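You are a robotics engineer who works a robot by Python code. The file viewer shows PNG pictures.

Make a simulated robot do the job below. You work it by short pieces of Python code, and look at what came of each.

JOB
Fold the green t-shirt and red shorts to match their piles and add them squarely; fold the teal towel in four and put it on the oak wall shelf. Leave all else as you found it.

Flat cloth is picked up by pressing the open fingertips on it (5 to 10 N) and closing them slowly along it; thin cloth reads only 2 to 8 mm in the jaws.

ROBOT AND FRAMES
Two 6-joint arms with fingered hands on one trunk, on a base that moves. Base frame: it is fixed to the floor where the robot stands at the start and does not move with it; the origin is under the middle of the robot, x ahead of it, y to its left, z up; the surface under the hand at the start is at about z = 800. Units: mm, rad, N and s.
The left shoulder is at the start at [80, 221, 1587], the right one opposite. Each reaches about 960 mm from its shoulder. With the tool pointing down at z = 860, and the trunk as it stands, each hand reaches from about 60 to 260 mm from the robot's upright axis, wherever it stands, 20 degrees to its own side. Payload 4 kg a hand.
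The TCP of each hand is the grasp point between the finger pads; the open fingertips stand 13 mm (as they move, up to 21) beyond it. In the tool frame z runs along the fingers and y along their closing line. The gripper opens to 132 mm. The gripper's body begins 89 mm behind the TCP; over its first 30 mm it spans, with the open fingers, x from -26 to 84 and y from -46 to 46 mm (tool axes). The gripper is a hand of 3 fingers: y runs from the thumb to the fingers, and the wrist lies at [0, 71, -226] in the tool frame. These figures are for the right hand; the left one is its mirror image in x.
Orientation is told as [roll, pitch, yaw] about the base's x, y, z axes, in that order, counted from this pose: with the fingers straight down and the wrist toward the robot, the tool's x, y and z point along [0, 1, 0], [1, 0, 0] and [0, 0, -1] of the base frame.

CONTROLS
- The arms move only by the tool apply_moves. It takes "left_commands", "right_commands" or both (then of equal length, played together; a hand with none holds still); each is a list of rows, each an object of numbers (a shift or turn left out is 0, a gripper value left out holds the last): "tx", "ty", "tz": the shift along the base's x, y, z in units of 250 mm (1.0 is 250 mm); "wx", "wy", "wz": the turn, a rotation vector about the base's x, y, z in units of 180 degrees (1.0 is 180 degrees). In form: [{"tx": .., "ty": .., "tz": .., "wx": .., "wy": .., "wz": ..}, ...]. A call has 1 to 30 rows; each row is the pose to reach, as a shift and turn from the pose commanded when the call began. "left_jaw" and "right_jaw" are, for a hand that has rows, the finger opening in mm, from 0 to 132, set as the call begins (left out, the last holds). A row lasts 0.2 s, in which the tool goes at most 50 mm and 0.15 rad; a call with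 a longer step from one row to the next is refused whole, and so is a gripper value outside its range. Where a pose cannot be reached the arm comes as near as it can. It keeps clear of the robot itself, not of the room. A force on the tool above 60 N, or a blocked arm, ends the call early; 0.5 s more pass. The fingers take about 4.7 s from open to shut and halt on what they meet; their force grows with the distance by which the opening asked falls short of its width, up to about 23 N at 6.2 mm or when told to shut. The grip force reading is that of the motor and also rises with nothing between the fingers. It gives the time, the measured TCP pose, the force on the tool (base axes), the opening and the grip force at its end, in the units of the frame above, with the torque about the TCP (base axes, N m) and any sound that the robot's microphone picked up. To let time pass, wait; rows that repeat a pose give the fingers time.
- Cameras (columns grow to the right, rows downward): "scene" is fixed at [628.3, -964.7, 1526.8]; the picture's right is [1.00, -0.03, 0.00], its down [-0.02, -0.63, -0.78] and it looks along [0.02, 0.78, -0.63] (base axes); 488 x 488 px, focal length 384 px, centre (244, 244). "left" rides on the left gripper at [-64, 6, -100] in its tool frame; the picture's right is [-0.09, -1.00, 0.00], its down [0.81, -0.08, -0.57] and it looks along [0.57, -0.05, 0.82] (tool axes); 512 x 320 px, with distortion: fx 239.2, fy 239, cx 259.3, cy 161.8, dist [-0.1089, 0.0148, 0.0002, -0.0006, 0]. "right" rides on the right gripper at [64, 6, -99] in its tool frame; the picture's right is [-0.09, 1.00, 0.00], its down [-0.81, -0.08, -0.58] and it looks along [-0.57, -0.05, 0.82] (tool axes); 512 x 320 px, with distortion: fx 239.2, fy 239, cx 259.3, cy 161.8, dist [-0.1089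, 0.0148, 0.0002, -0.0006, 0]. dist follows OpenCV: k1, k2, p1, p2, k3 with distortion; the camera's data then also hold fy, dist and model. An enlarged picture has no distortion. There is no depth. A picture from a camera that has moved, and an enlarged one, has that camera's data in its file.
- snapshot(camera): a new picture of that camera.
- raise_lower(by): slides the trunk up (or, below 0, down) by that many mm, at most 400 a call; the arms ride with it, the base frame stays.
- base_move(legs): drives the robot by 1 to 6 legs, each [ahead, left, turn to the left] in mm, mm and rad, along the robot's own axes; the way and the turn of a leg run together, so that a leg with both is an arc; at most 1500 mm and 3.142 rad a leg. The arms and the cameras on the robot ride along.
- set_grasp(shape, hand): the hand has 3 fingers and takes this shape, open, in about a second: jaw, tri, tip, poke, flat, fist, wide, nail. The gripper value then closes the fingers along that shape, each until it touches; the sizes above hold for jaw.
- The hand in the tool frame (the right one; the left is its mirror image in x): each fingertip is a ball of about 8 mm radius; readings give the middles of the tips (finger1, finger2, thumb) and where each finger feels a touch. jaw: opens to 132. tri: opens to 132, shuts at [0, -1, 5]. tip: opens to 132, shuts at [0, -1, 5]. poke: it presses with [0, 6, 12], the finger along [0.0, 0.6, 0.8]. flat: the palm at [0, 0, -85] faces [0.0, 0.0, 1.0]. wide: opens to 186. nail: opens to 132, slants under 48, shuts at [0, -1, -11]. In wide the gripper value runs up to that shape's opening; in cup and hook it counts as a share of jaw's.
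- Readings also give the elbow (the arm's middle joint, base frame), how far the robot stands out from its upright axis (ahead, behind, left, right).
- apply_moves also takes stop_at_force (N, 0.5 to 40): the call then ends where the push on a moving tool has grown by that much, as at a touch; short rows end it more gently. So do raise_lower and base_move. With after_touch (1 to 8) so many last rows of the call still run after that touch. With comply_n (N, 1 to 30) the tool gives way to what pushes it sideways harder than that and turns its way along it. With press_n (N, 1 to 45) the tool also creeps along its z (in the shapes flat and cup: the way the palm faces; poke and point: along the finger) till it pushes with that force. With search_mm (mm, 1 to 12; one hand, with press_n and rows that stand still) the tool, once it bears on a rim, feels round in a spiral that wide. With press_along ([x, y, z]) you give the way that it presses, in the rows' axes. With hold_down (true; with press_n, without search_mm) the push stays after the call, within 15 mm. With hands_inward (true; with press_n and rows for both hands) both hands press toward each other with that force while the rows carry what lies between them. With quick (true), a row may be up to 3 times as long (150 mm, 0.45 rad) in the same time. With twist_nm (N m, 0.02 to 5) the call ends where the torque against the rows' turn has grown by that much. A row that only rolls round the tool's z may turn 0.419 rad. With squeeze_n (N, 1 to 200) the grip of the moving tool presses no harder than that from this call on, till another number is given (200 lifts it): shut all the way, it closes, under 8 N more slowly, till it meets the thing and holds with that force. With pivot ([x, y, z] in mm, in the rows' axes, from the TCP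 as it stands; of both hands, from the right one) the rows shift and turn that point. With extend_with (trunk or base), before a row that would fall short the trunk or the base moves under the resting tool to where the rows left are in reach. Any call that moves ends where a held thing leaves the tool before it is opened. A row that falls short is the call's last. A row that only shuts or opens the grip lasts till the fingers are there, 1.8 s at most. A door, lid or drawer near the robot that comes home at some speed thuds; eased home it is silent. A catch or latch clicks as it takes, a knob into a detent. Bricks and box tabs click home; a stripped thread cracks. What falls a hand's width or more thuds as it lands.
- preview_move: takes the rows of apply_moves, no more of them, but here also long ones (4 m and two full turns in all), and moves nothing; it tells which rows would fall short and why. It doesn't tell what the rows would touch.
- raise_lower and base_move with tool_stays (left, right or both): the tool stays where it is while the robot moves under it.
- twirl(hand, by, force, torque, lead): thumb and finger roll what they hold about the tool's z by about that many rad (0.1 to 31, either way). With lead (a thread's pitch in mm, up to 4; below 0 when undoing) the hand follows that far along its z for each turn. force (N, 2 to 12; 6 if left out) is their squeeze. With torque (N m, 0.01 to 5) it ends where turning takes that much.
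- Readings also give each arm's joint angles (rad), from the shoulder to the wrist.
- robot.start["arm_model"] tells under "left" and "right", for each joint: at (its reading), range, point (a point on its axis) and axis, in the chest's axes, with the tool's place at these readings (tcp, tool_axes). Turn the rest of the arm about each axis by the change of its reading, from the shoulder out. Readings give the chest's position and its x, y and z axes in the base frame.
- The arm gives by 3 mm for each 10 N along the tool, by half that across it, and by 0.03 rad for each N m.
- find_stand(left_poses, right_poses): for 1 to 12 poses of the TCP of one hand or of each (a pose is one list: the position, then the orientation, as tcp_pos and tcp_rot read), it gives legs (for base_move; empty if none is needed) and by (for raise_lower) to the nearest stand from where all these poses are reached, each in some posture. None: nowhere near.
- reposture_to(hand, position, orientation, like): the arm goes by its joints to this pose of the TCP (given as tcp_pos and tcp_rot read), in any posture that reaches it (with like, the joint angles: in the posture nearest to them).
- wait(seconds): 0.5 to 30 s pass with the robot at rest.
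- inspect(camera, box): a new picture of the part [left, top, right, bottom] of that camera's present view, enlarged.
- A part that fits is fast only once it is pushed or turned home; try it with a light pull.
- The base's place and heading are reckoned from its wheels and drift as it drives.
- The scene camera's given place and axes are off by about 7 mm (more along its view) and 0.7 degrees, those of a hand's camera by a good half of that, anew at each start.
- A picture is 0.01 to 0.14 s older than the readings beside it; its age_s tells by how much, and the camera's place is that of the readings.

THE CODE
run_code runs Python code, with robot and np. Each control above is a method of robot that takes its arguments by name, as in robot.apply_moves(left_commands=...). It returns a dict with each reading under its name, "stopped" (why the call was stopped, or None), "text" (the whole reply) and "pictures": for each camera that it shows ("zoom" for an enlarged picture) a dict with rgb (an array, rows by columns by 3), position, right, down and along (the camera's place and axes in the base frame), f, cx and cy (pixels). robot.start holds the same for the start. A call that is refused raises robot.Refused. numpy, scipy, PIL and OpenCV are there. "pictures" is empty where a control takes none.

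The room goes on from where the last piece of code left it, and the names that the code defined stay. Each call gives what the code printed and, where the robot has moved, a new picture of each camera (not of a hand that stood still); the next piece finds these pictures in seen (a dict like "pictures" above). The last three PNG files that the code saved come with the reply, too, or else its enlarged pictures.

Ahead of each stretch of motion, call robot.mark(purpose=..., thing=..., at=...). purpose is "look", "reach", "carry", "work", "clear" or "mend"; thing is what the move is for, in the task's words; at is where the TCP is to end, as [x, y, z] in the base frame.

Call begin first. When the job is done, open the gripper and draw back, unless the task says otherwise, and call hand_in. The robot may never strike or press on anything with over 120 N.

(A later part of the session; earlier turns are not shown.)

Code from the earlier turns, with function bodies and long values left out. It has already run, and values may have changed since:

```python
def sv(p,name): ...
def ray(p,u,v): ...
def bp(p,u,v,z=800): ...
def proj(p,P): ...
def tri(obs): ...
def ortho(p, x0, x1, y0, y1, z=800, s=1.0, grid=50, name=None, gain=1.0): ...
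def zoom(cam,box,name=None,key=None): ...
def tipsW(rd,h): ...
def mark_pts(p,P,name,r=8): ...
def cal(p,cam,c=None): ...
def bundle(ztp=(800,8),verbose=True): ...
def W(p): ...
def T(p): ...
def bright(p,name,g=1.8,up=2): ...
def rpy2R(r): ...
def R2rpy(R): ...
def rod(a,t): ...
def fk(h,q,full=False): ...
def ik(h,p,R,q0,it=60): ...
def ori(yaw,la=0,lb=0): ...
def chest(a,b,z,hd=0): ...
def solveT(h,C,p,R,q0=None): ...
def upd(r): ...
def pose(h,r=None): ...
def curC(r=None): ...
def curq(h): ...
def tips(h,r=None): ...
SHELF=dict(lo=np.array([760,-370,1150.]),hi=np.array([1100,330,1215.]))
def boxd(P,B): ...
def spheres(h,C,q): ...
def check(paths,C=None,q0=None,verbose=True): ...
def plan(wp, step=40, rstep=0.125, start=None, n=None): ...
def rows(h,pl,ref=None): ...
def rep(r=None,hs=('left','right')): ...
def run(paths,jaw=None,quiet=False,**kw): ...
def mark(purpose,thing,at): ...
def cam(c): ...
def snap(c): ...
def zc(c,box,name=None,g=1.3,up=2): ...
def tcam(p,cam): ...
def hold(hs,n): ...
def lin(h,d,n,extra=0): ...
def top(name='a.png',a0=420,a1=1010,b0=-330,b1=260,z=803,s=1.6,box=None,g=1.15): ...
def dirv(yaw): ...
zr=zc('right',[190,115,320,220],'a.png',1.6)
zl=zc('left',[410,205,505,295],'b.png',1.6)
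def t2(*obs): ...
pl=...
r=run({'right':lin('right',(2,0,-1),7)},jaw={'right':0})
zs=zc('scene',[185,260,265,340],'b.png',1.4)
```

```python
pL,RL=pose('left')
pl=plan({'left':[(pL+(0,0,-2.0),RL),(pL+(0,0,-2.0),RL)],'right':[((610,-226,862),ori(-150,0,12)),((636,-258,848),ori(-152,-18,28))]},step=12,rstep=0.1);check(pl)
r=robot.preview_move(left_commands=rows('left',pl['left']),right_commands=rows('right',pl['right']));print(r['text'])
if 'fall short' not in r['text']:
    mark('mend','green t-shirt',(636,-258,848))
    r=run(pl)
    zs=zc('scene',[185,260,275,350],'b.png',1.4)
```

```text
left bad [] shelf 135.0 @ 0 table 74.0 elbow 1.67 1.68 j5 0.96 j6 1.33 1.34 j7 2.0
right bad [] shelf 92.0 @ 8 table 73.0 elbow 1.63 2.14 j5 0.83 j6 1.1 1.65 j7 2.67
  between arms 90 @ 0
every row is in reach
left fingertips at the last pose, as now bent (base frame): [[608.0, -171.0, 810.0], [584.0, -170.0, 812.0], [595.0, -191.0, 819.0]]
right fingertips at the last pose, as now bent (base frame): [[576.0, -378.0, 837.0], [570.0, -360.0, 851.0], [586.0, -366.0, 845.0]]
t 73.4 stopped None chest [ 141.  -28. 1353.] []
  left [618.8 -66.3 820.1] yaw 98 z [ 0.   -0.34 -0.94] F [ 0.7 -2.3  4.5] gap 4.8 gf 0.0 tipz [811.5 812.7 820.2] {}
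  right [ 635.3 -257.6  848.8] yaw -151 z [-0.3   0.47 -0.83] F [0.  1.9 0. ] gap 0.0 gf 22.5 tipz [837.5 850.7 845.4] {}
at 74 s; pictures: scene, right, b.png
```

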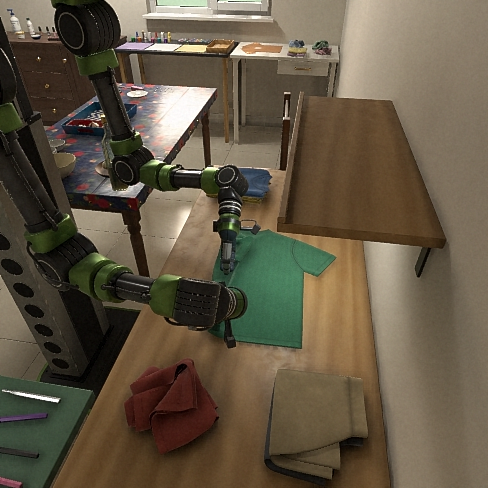

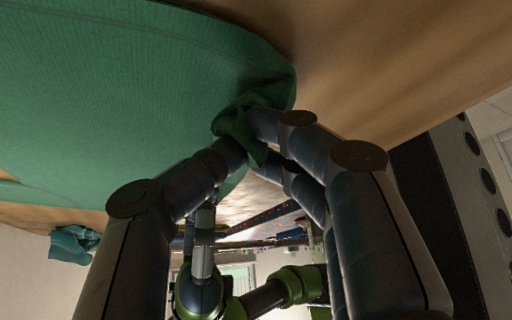

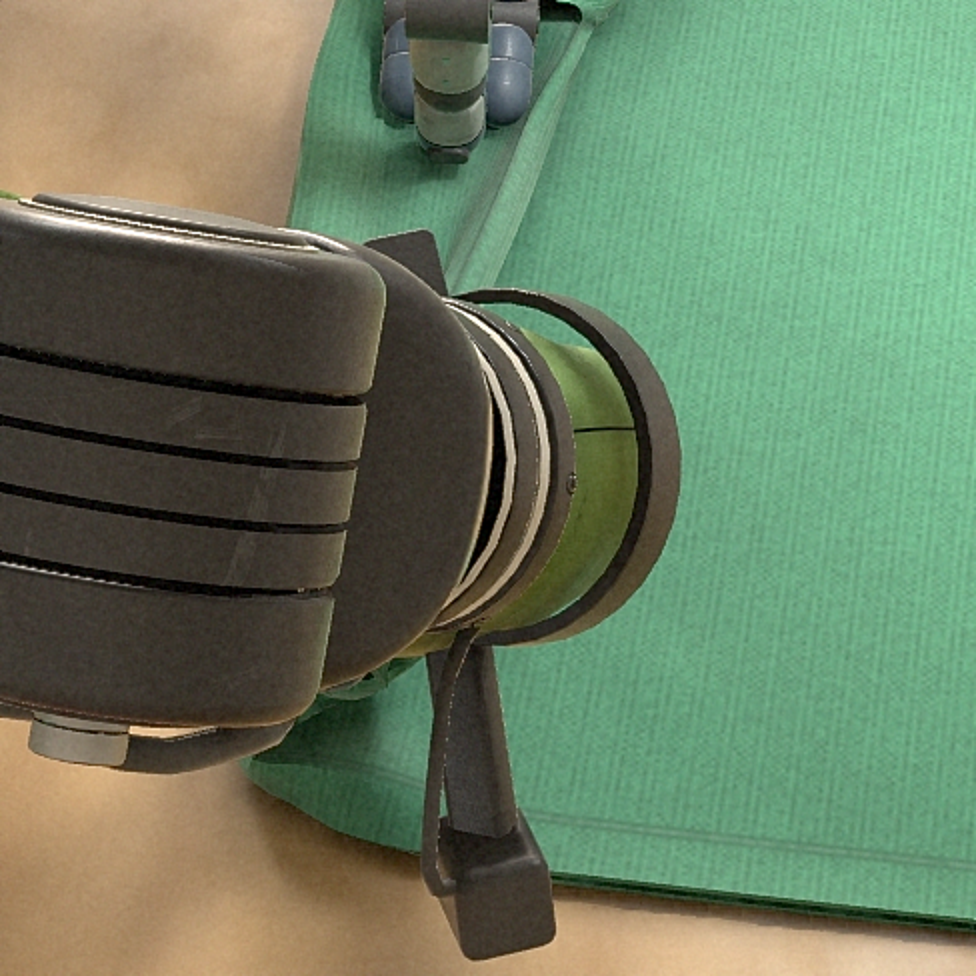

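```python
pR,RR=pose('right')
r=run(plan({'right':[((636,-261,829),RR)]},step=8))
zc('right',[150,0,330,170],'a.png',1.9);zc('left',[330,60,512,220],'b.png',1.6);zs=zc('scene',[200,300,260,360],'c.png',1.4)
```

```text
t 75.2 stopped None chest [ 141.  -28. 1353.] []
  right [ 636.4 -260.9  828.9] yaw -151 z [-0.3   0.46 -0.83] F [0.2 2.4 1.3] gap 0.0 gf 22.8 tipz [817.6 830.8 825.5] {}
at 75 s; pictures: scene, right, a.png, b.png, c.png
```

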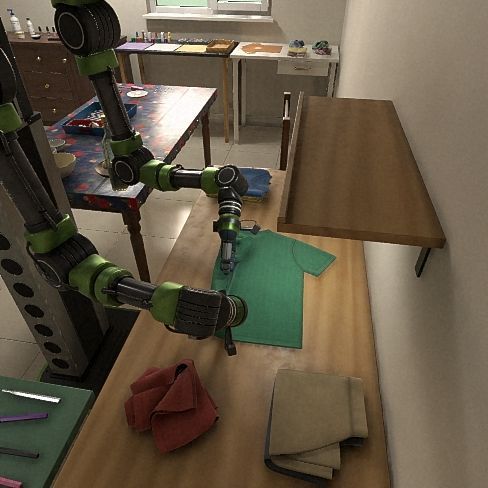

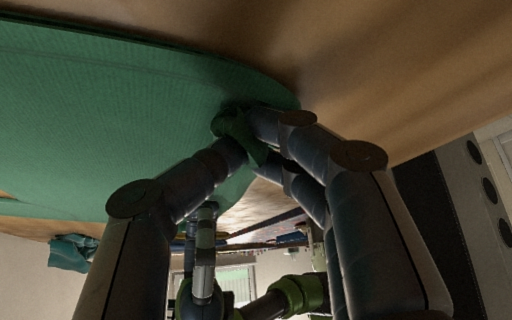

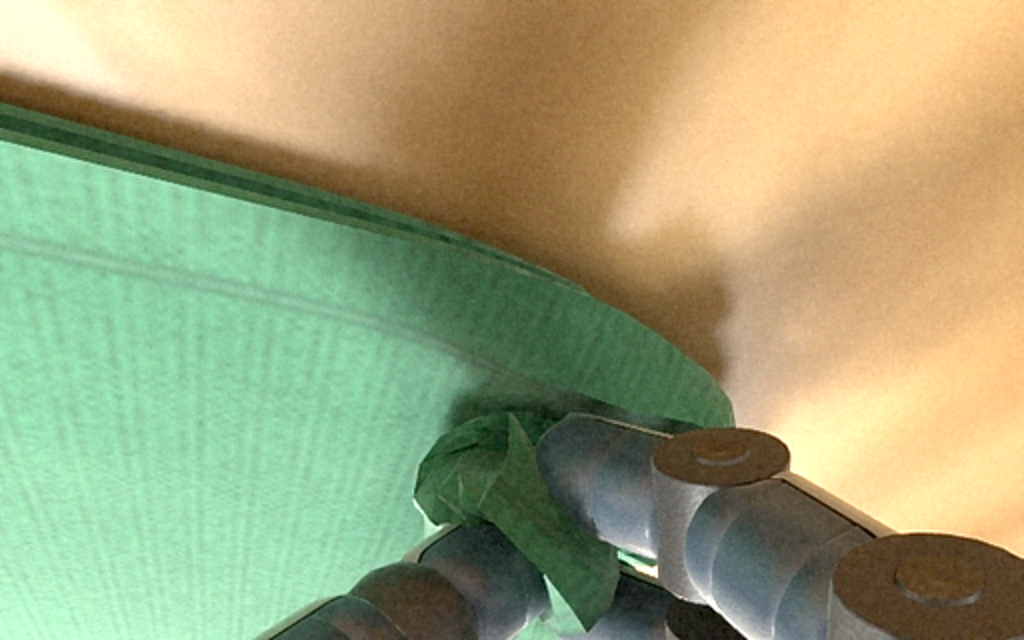

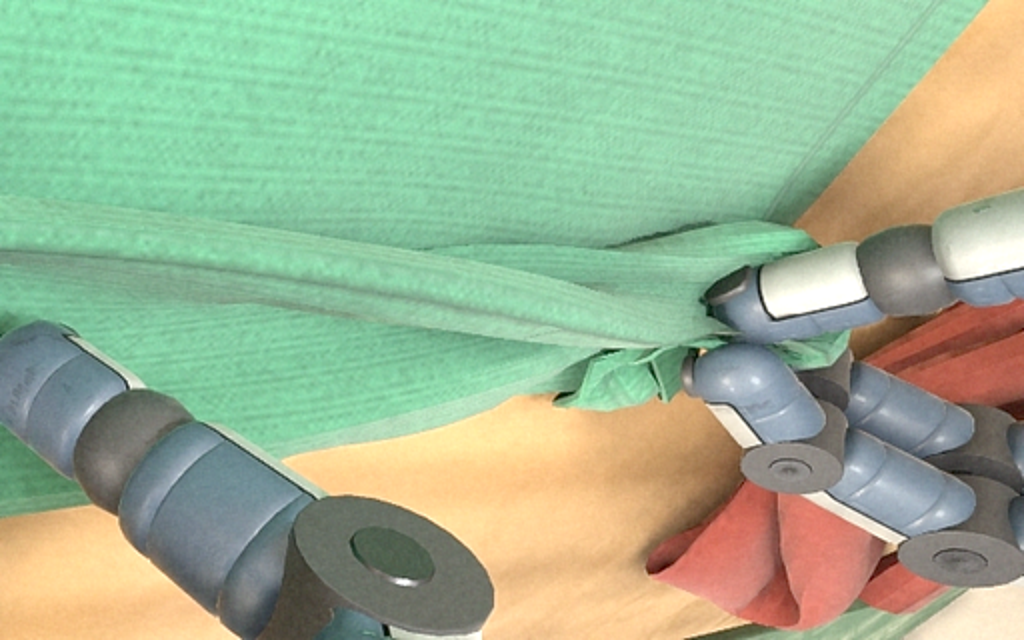

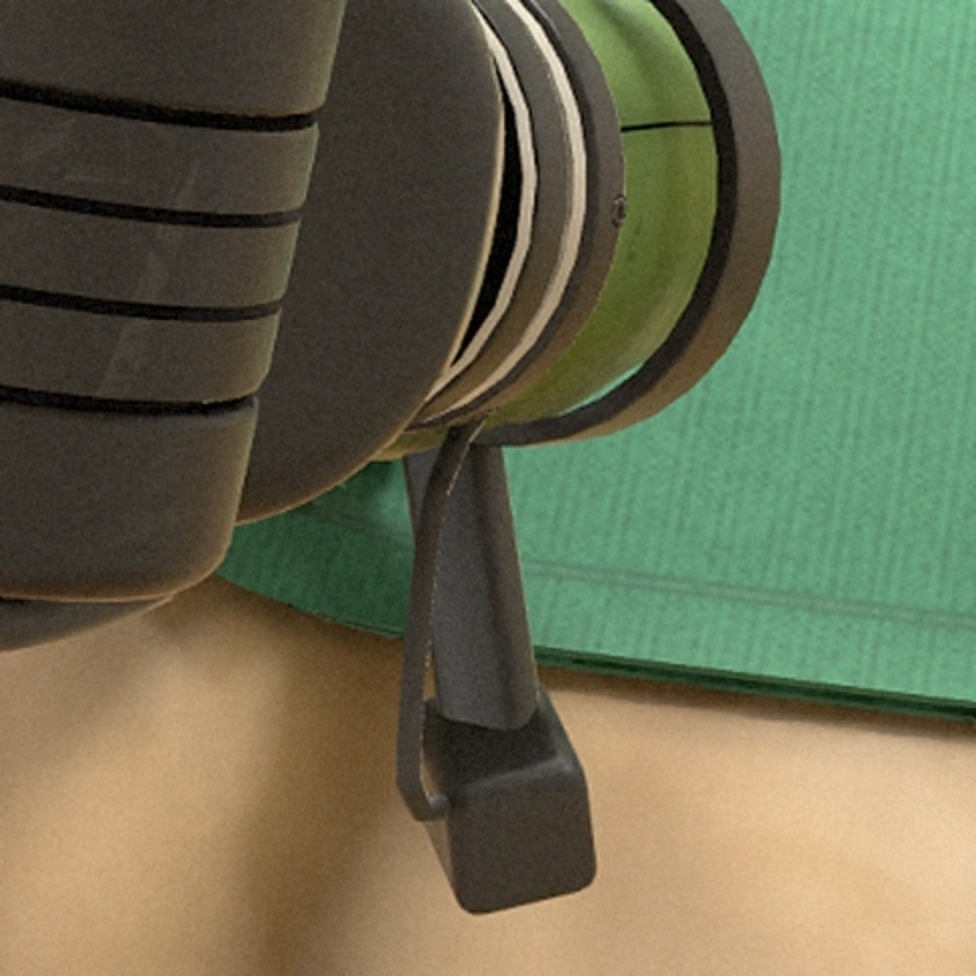

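```python
mark('clear','green t-shirt',(720,-300,900))
pR,RR=pose('right')
r=run({'right':lin('right',(0,1,2),4)},jaw={'right':16},quiet=True)
pl=plan({'left':[((619,-62,850),ori(98,0,-20)),((660,10,895),ori(115,10,-8)),((720,60,905),ori(132,18))],
         'right':[((644,-271,856),ori(-152,-14,24)),((680,-290,895),ori(-152,0,10)),((760,-275,895),ori(-152,15))]},step=30);check(pl)
r=run(pl,jaw={'left':28,'right':28})
p=top(a0=480,a1=930,b0=-320,b1=200);zc('scene',[180,200,340,360],'b.png',1.2)
```

```text
left bad [] shelf 89.0 @ 8 table 93.0 elbow 1.72 1.97 j5 0.95 j6 1.18 1.38 j7 2.44
right bad [] shelf 58.0 @ 8 table 75.0 elbow 1.65 1.9 j5 0.81 j6 1.17 1.63 j7 2.64
  between arms 171 @ 0
t 79.9 stopped None chest [ 141.  -28. 1353.] []
  left [719.8  60.6 903.4] yaw 130 z [ 0.31  0.   -0.95] F [-1.   0.2  0.4] gap 28.6 gf 0.1 tipz [896.9 890.4 904.1] {}
  right [ 760.3 -274.4  895.5] yaw -151 z [ 0.26 -0.   -0.97] F [-0.  -0.5 -0.7] gap 27.6 gf 0.0 tipz [887.2 884.9 896.8] {}
at 80 s; pictures: scene, right, left, a.png, b.png
```

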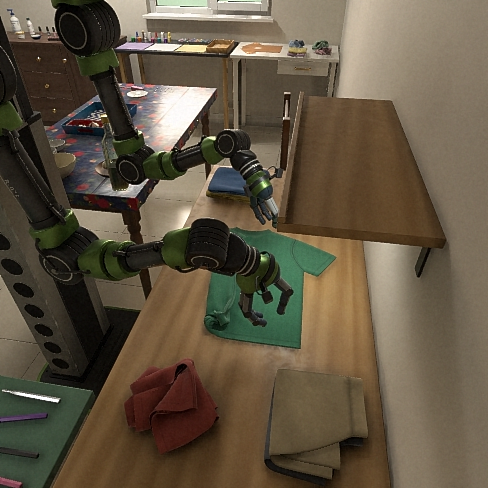

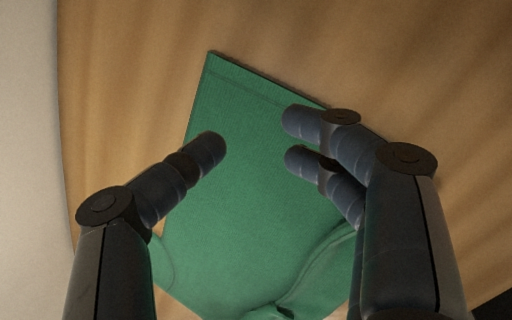

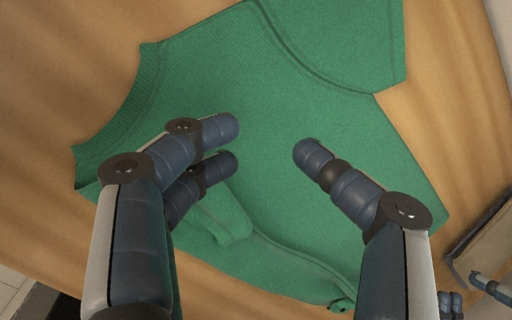

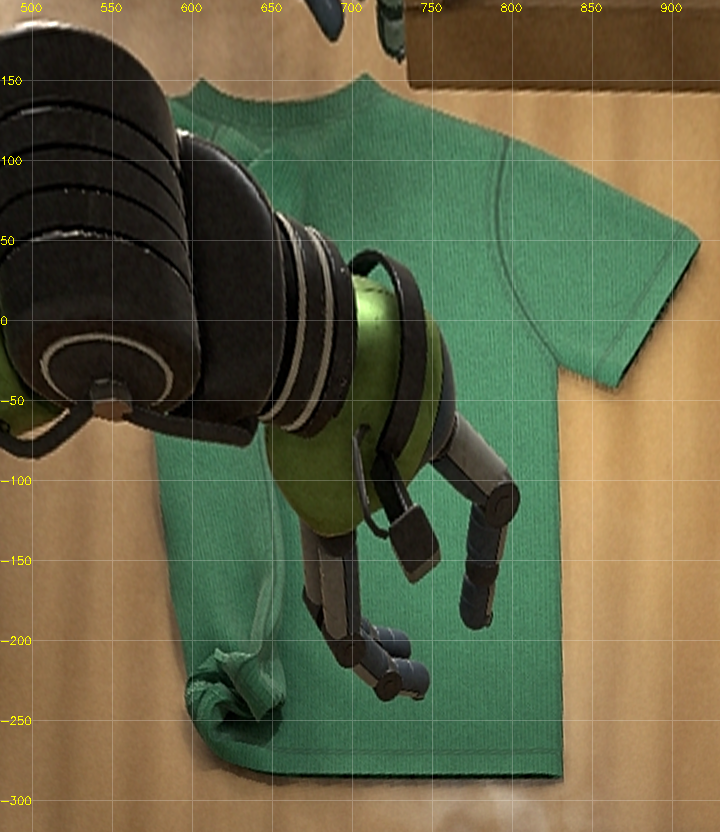

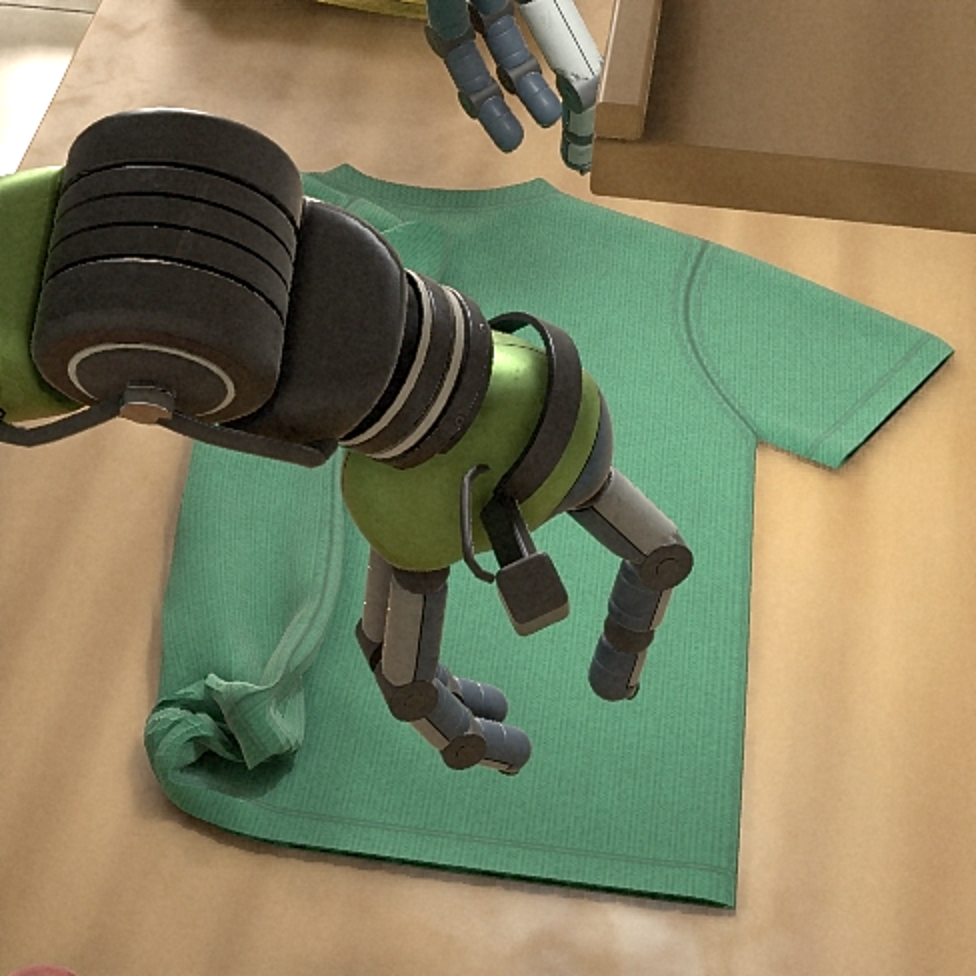

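```python
zs=zc('scene',[195,300,245,350],'a.png',1.4)
L5=cam('left');R5=cam('right')
print('far hem',bp(R5,208,51,803).round(0),'armpit',bp(R5,160,238,803).round(0))
print('L armpit',bp(L5,373,93,803).round(0),'cuff low',bp(L5,407,82,803).round(0),'neck',bp(L5,140,44,803).round(0),bp(L5,71,146,803).round(0),'hem',bp(L5,450,215,803).round(0))
zc('left',[130,150,370,320],'b.png',1.5)
zc('right',[0,0,130,320],'c.png',1.0)
```

```text
far hem [ 836. -285.  803.] armpit [832. -22. 803.]
L armpit [830. -23. 803.] cuff low [868. -43. 803.] neck [710. 156. 803.] [606. 150. 803.] hem [ 835. -282.  803.]
at 80 s; pictures: a.png, b.png, c.png
```

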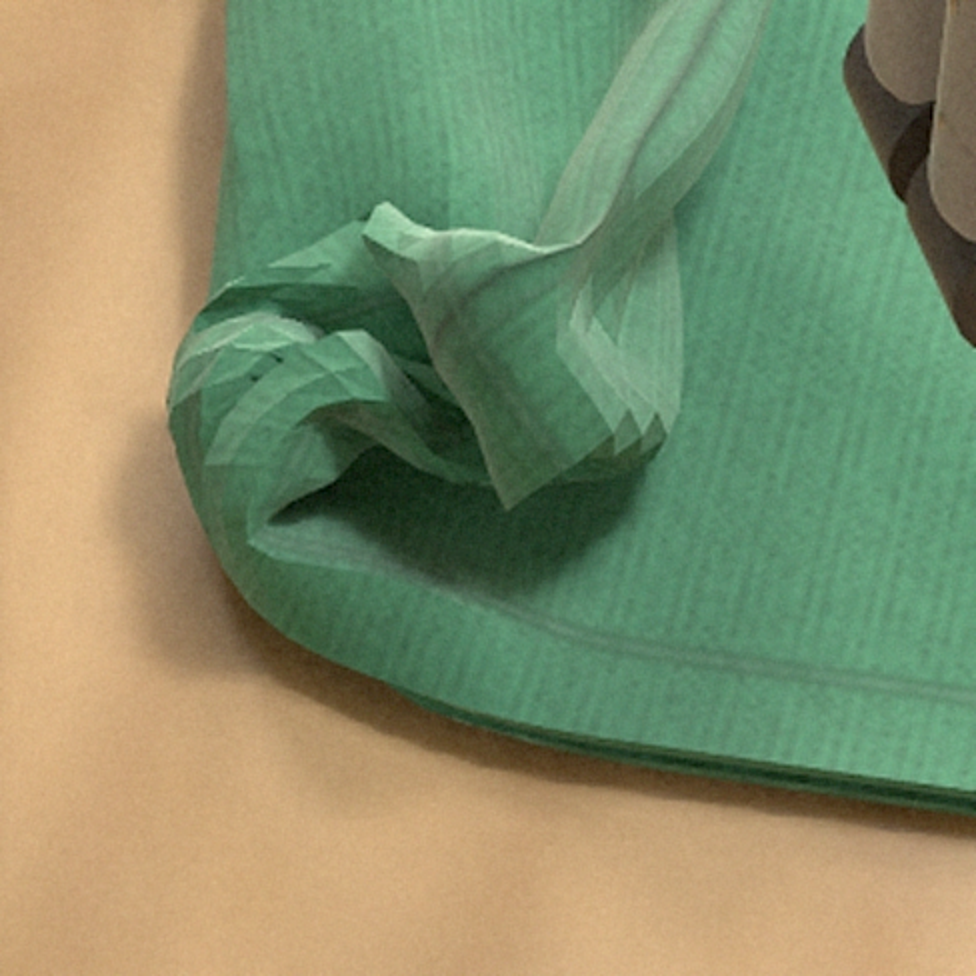

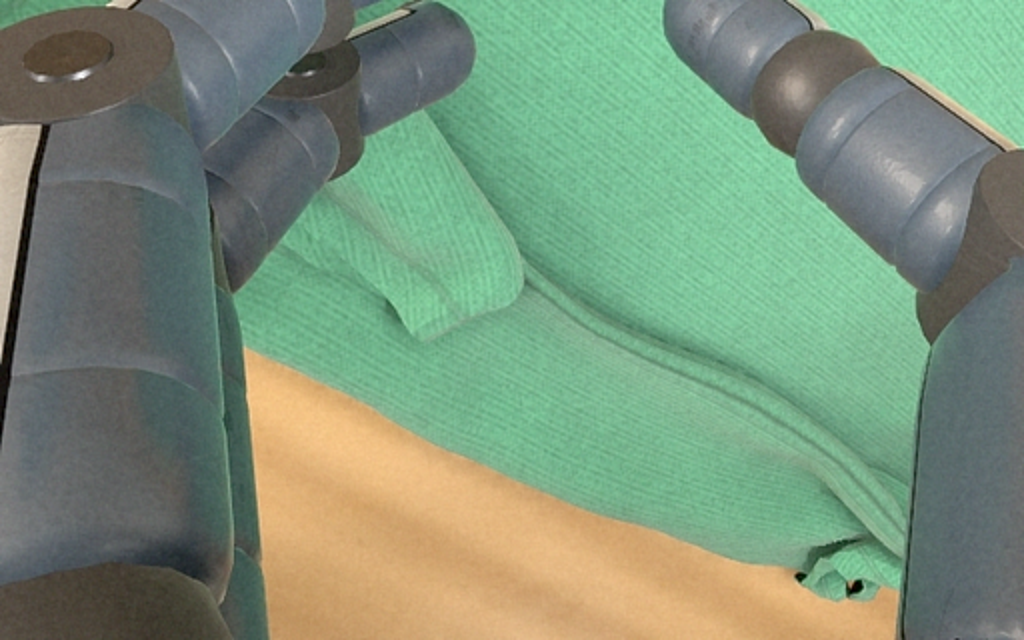

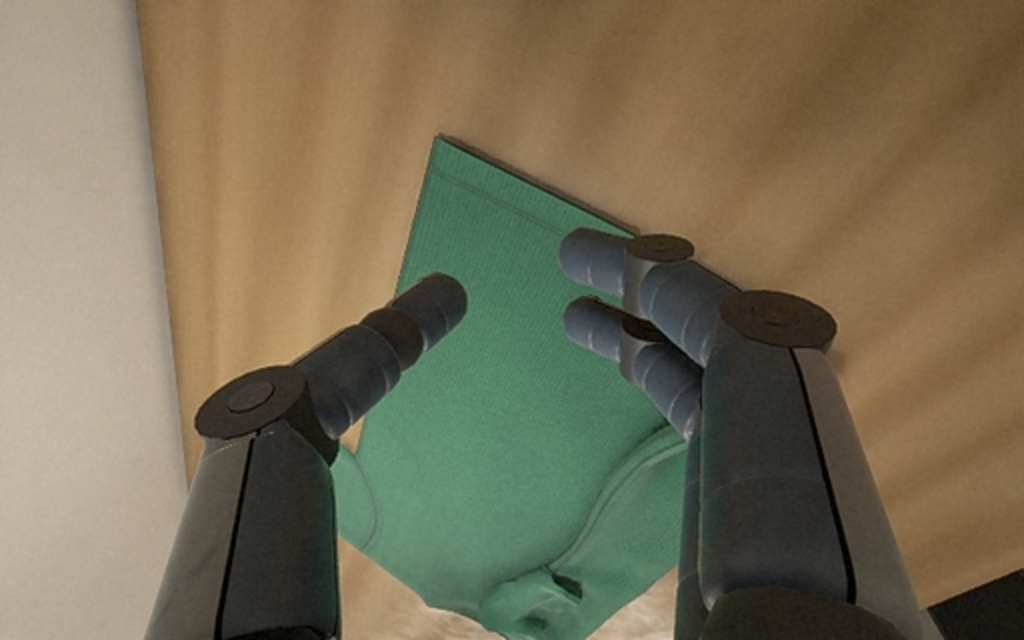

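```python
def dry(wp,C,q0=None,**k):
    st={h:(np.array(v[0][0],float),v[0][1]) for h,v in wp.items()}
    pl=plan({h:v[1:] for h,v in wp.items()},start=st,**k);pl={h:[st[h]]+v for h,v in pl.items()}
    return check(pl,C,q0=q0 or {h:curq(h) for h in ['left','right']})
for z in [1353,1310]:
  for yl,yr,la in [(140,-155,45),(125,-150,55),(115,-140,62)]:
    print('==',z,yl,yr,la)
    dry({'left':[((896,11,815),ori(yl)),((870,11,880),ori(yl,la*.35)),((760,11,925),ori(yl,la*.7)),((650,11,845),ori(yl,la))],
         'right':[((831,-252,815),ori(yr)),((818,-252,855),ori(yr,la*.35)),((765,-252,878),ori(yr,la*.7)),((705,-252,838),ori(yr,la))]},(curC()[0]*[1,1,0]+[0,0,z],curC()[1]))
```

```text
== 1353 140 -155 45
left bad [(10, np.float64(0.02))] shelf -6.0 @ 3 table 74.0 elbow 0.51 2.0 j5 0.43 j6 0.28 0.92 j7 3.0
right bad [] shelf 31.0 @ 1 table 67.0 elbow 1.22 1.9 j5 1.2 j6 0.43 1.09 j7 2.57
  between arms 167 @ 5
== 1353 125 -150 55
left bad [(0, np.float64(0.01)), (1, np.float64(1.93)), (2, np.float64(1.19)), (3, np.float64(1.13)), (4, np.float64(1.11)), (5, np.float64(1.09)), (6, np.float64(1.08)), (7, np.float64(1.09)), (8, np.float64(1.11)), (9, np.float64(1.13)), (10, np.float64(1.13)), (11, np.float64(1.09))] shelf -53.0 @ 1 table 78.0 elbow 0.04 2.07 j5 0.83 j6 0.26 1.88 j7 3.0
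right bad [] shelf 33.0 @ 1 table 45.0 elbow 1.2 1.87 j5 1.76 j6 0.48 1.12 j7 2.47
  between arms 120 @ 9
== 1353 115 -140 62
left bad [(0, np.float64(0.06)), (1, np.float64(1.98)), (2, np.float64(1.47)), (3, np.float64(1.36)), (4, np.float64(1.33)), (5, np.float64(1.31)), (6, np.float64(1.3)), (7, np.float64(1.33)), (8, np.float64(1.36)), (9, np.float64(1.42)), (10, np.float64(1.51)), (11, np.float64(1.58))] shelf -59.0 @ 1 table 101.0 elbow 0.03 2.11 j5 0.77 j6 0.35 1.86 j7 3.0
right bad [] shelf 33.0 @ 1 table 24.0 elbow 1.16 1.84 j5 1.89 j6 0.6 1.19 j7 2.27
  between arms 109 @ 10
== 1310 140 -155 45
left bad [] shelf -6.0 @ 3 table 58.0 elbow 0.75 2.1 j5 0.37 j6 0.4 1.03 j7 2.91
right bad [] shelf 31.0 @ 1 table 59.0 elbow 1.33 2.02 j5 0.98 j6 0.49 1.2 j7 2.62
  between arms 167 @ 5
== 1310 125 -150 55
left bad [] shelf 0.0 @ 4 table 58.0 elbow 0.63 2.09 j5 0.54 j6 0.25 1.1 j7 2.28
right bad [] shelf 33.0 @ 1 table 45.0 elbow 1.31 1.99 j5 1.53 j6 0.48 1.23 j7 2.52
  between arms 167 @ 6
== 1310 115 -140 62
left bad [] shelf 0.0 @ 4 table 48.0 elbow 0.49 2.07 j5 0.63 j6 0.21 1.17 j7 2.07
right bad [] shelf 33.0 @ 1 table 24.0 elbow 1.28 1.96 j5 1.73 j6 0.61 1.29 j7 2.34
  between arms 167 @ 6
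at 80 s; pictures: none, as the robot has not moved
```

```python
SHELF['lo'][2]=1168;SHELF['lo'][0]=762
mark('reach','green t-shirt',(896,11,818))
r=upd(robot.raise_lower(by=-43));rep(r)
pl=plan({'left':[((850,22,852),ori(138,10)),((896,11,821),ori(141))],'right':[((815,-256,845),ori(-155,6)),((831,-253,821),ori(-155))]},step=35);check(pl)
r=robot.preview_move(left_commands=rows('left',pl['left']),right_commands=rows('right',pl['right']));print(r['text'])
if 'fall short' not in r['text']:
    r=run(pl)
    r=run(hold(['left','right'],7),press_n=6)
```

```text
t 80.9 stopped None chest [ 142.  -28. 1310.] []
  left [719.6  60.6 861.1] yaw 130 z [ 0.31  0.   -0.95] F [-0.1  0.6  0.5] gap 28.6 gf 0.1 tipz [854.6 848.1 861.8] {}
  right [ 760.2 -274.8  852.5] yaw -151 z [ 0.26 -0.   -0.97] F [0.2 0.2 0.3] gap 27.6 gf 0.2 tipz [844.2 841.9 853.8] {}
left bad [] shelf 31.0 @ 4 table 71.0 elbow 0.78 1.87 j5 0.36 j6 0.97 1.18 j7 2.58
right bad [] shelf 37.0 @ 4 table 75.0 elbow 1.35 1.8 j5 0.44 j6 1.19 1.22 j7 2.62
  between arms 172 @ 6
every row is in reach
left fingertips at the last pose, as now bent (base frame): [[877.0, -129.0, 815.0], [859.0, -145.0, 815.0], [897.0, -171.0, 817.0]]
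right fingertips at the last pose, as now bent (base frame): [[752.0, -418.0, 816.0], [746.0, -395.0, 816.0], [793.0, -395.0, 817.0]]
t 83.6 stopped None chest [ 143.  -28. 1310.] []
  left [895.7  11.  820.5] yaw 141 z [ 0. -0. -1.] F [0.2 0.4 0.4] gap 28.6 gf 0.0 tipz [815.4 814.5 816.3] {}
  right [ 830.9 -252.5  820.8] yaw -155 z [ 0.  0. -1.] F [-0.3  0.5  0.1] gap 27.6 gf 0.1 tipz [815.6 816.6 816.8] {}
t 85.3 stopped None chest [ 141.  -28. 1310.] []
  left [895.7  11.6 815.6] yaw 141 z [ 0. -0. -1.] F [-0.7 -0.   6.6] gap 28.8 gf 0.1 tipz [810.5 809.6 811.4] {}
  right [ 830.8 -252.7  815.3] yaw -155 z [ 0. -0. -1.] F [ 0.2 -1.6  7.1] gap 27.8 gf 0.1 tipz [810.2 811.1 811.2] {}
at 85 s; pictures: scene, right, left
```

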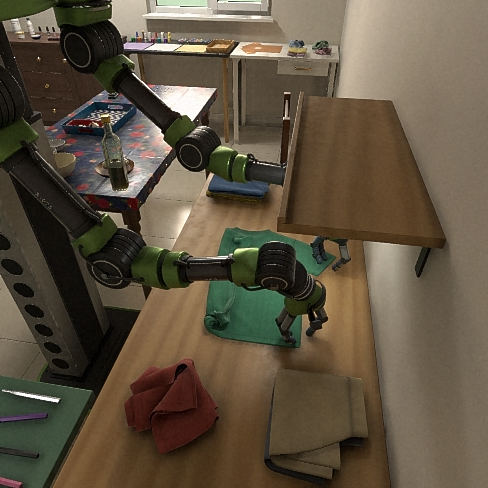

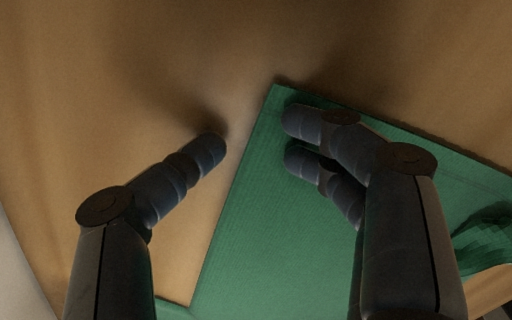

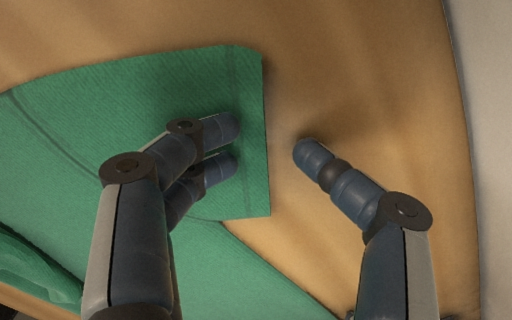

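```python
mark('work','green t-shirt',pose('left')[0])
r=run(hold(['left','right'],8),jaw={'left':0,'right':0},press_n=6)
print(r['left_fingertips'],r['right_fingertips'])
zc('left',[190,70,350,220],'a.png',1.6);zc('right',[180,60,340,220],'b.png',1.6)
```

```text
t 89.5 stopped None chest [ 141.  -28. 1310.] []
  left [895.4  11.7 815.6] yaw 141 z [ 0.01 -0.01 -1.  ] F [ 0.9 -0.3  5.3] gap 0.0 gf 23.2 tipz [810.9 810.7 812.3] {}
  right [ 830.7 -252.7  814.4] yaw -155 z [ 0.01  0.   -1.  ] F [-0.6 -0.2  6.6] gap 0.0 gf 23.0 tipz [810.4 810.3 812.4] {}
[[-12.6, 4.3, 4.7], [11.9, 5.1, 4.9], [-0.1, -1.7, 3.3]] [[11.9, 3.3, 4.0], [-11.8, 4.6, 4.1], [0.1, -0.2, 2.0]]
at 90 s; pictures: scene, right, left, a.png, b.png
```

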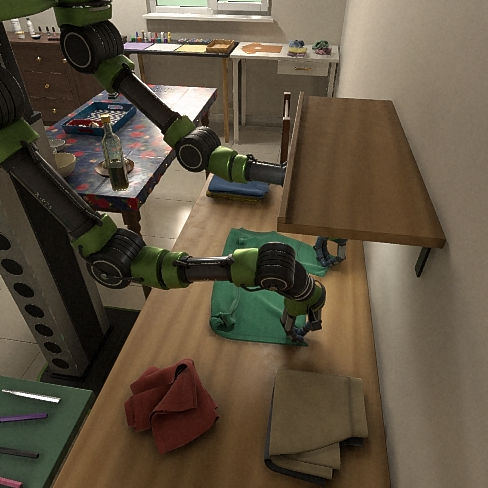

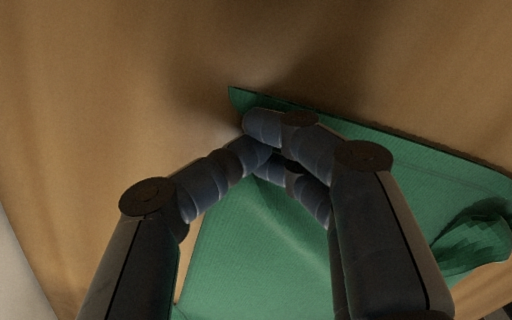

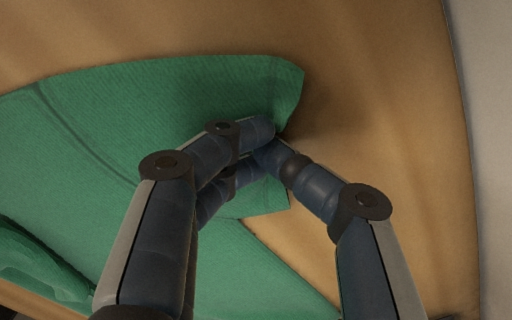

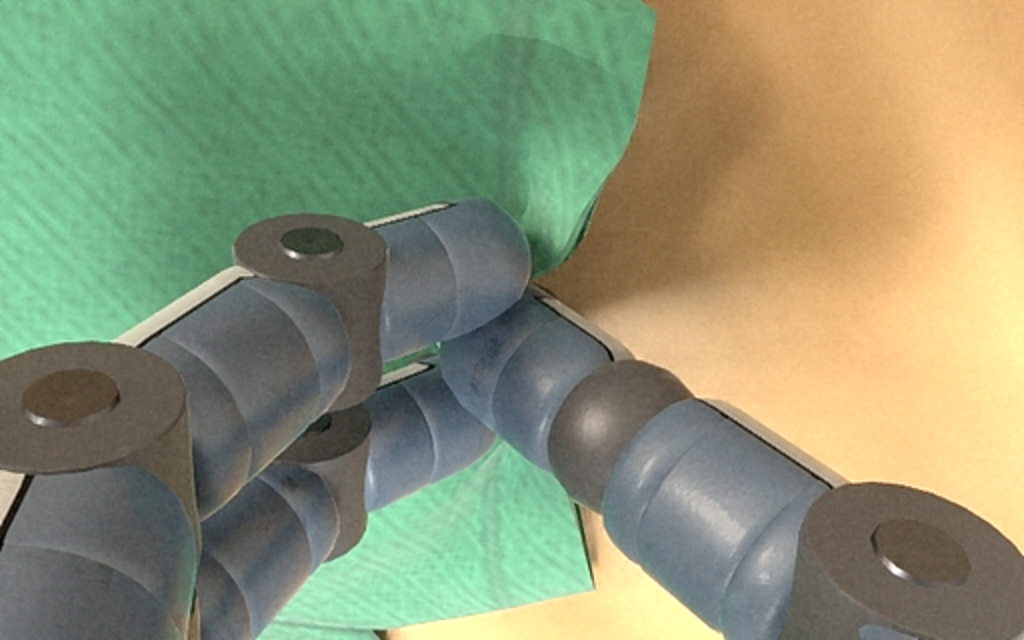

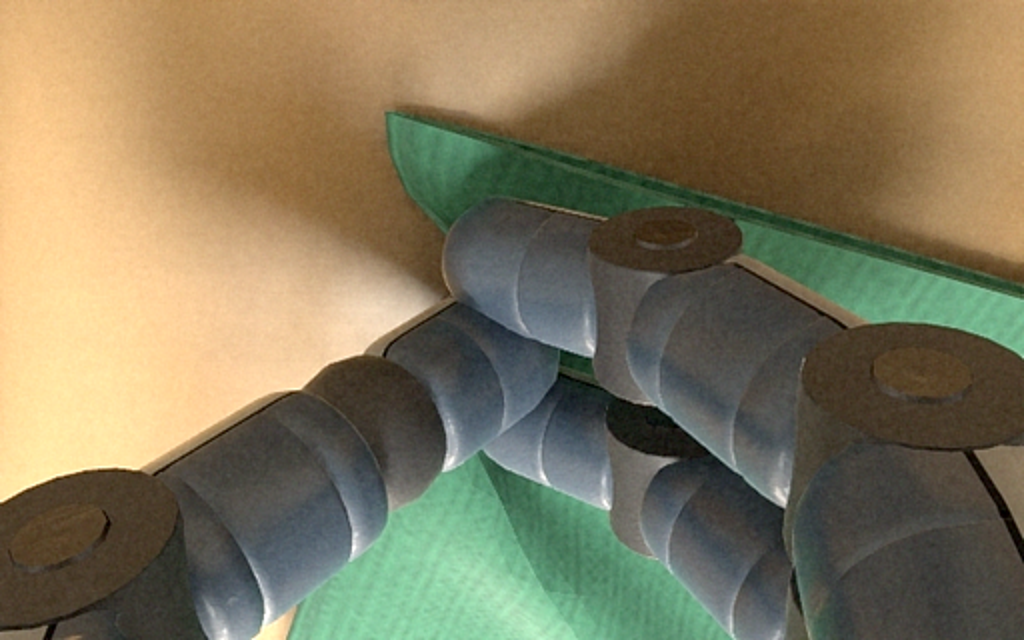

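```python
pl=plan({'left':[((892,12,843),ori(141,8))],'right':[((828,-253,838),ori(-155,8))]},step=10);check(pl)
r=run(pl);print(r['left_fingertips'],r['right_fingertips'])
zc('left',[190,70,350,220],'a.png',1.6);zc('right',[180,60,340,220],'b.png',1.6)
```

```text
left bad [] shelf 37.0 @ 3 table 83.0 elbow 0.84 1.07 j5 0.35 j6 0.97 0.98 j7 2.59
right bad [] shelf 47.0 @ 3 table 81.0 elbow 1.37 1.5 j5 0.36 j6 1.15 1.19 j7 2.61
  between arms 173 @ 3
t 90.8 stopped None chest [ 143.  -28. 1310.] []
  left [891.8  12.1 839.8] yaw 141 z [ 0.13  0.   -0.99] F [ 0.1  0.8 -0.3] gap 0.0 gf 22.5 tipz [835.8 833.4 836.7] {}
  right [ 828.1 -252.5  834.6] yaw -155 z [ 0.13  0.   -0.99] F [ 0.3  0.1 -0.7] gap 0.0 gf 22.7 tipz [830.9 829.3 832.4] {}
[[-12.6, 4.3, 4.7], [11.9, 5.1, 4.9], [-0.1, -1.7, 3.3]] [[11.9, 3.3, 4.0], [-11.8, 4.6, 4.1], [0.0, 0.8, 2.1]]
at 91 s; pictures: scene, right, left, a.png, b.png
```

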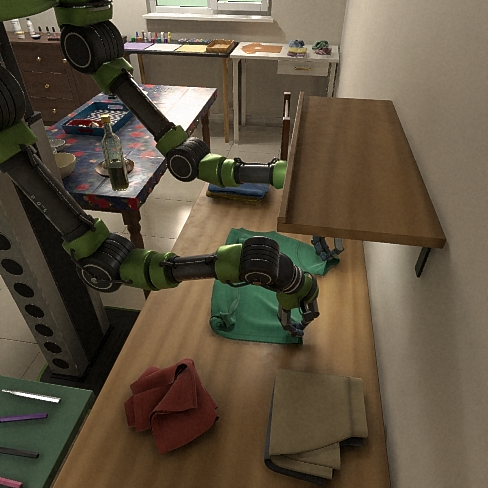

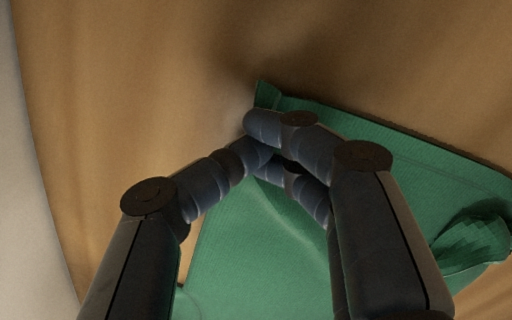

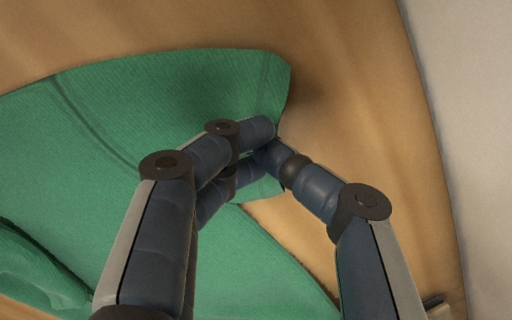

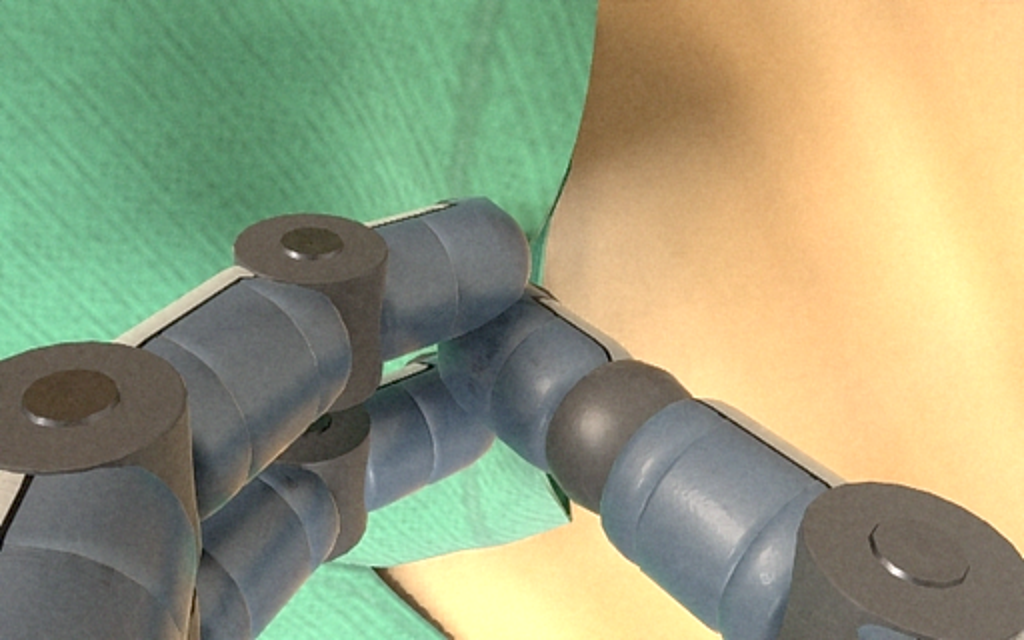

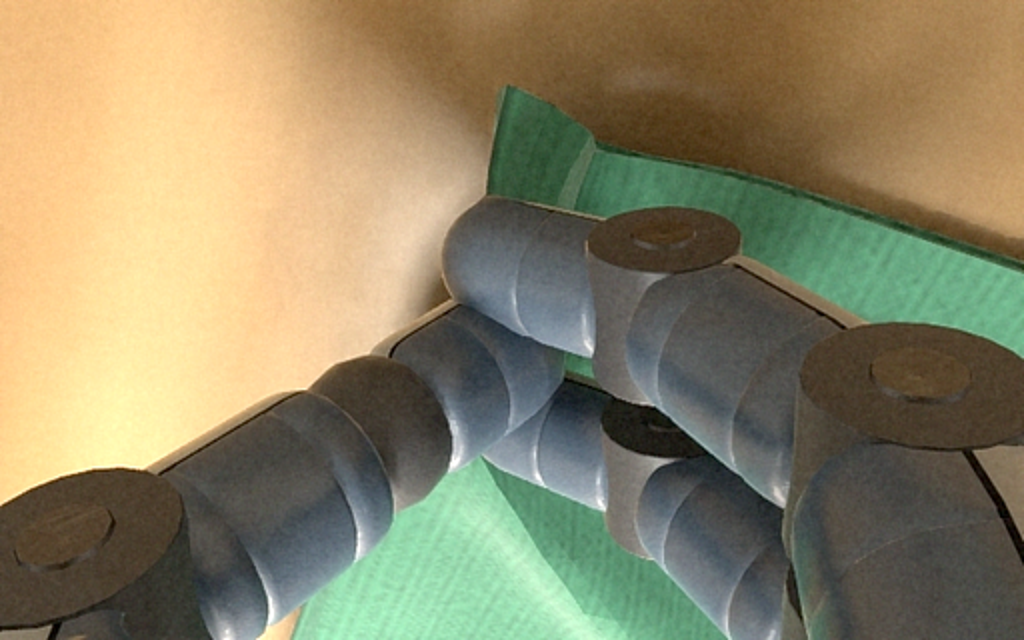

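```python
L6=cam('left');R6=cam('right')
zs=zc('scene',[270,215,370,355],'a.png',1.4)
print([bp(L6,*uv,803).round(0) for uv in [(291,62),(285,192),(240,204)]])
print([bp(R6,258,78,z).round(0) for z in (803,815,825)])
zc('scene',[275,305,325,355],'b.png',1.4)
p=top('c.png',a0=560,a1=1000,b0=-320,b1=200)
```

```text
[array([930.,  35., 803.]), array([879., -43., 803.]), array([846., -31., 803.])]
[array([ 842., -278.,  803.]), array([ 841., -281.,  815.]), array([ 841., -284.,  825.])]
at 91 s; pictures: a.png, b.png, c.png
```

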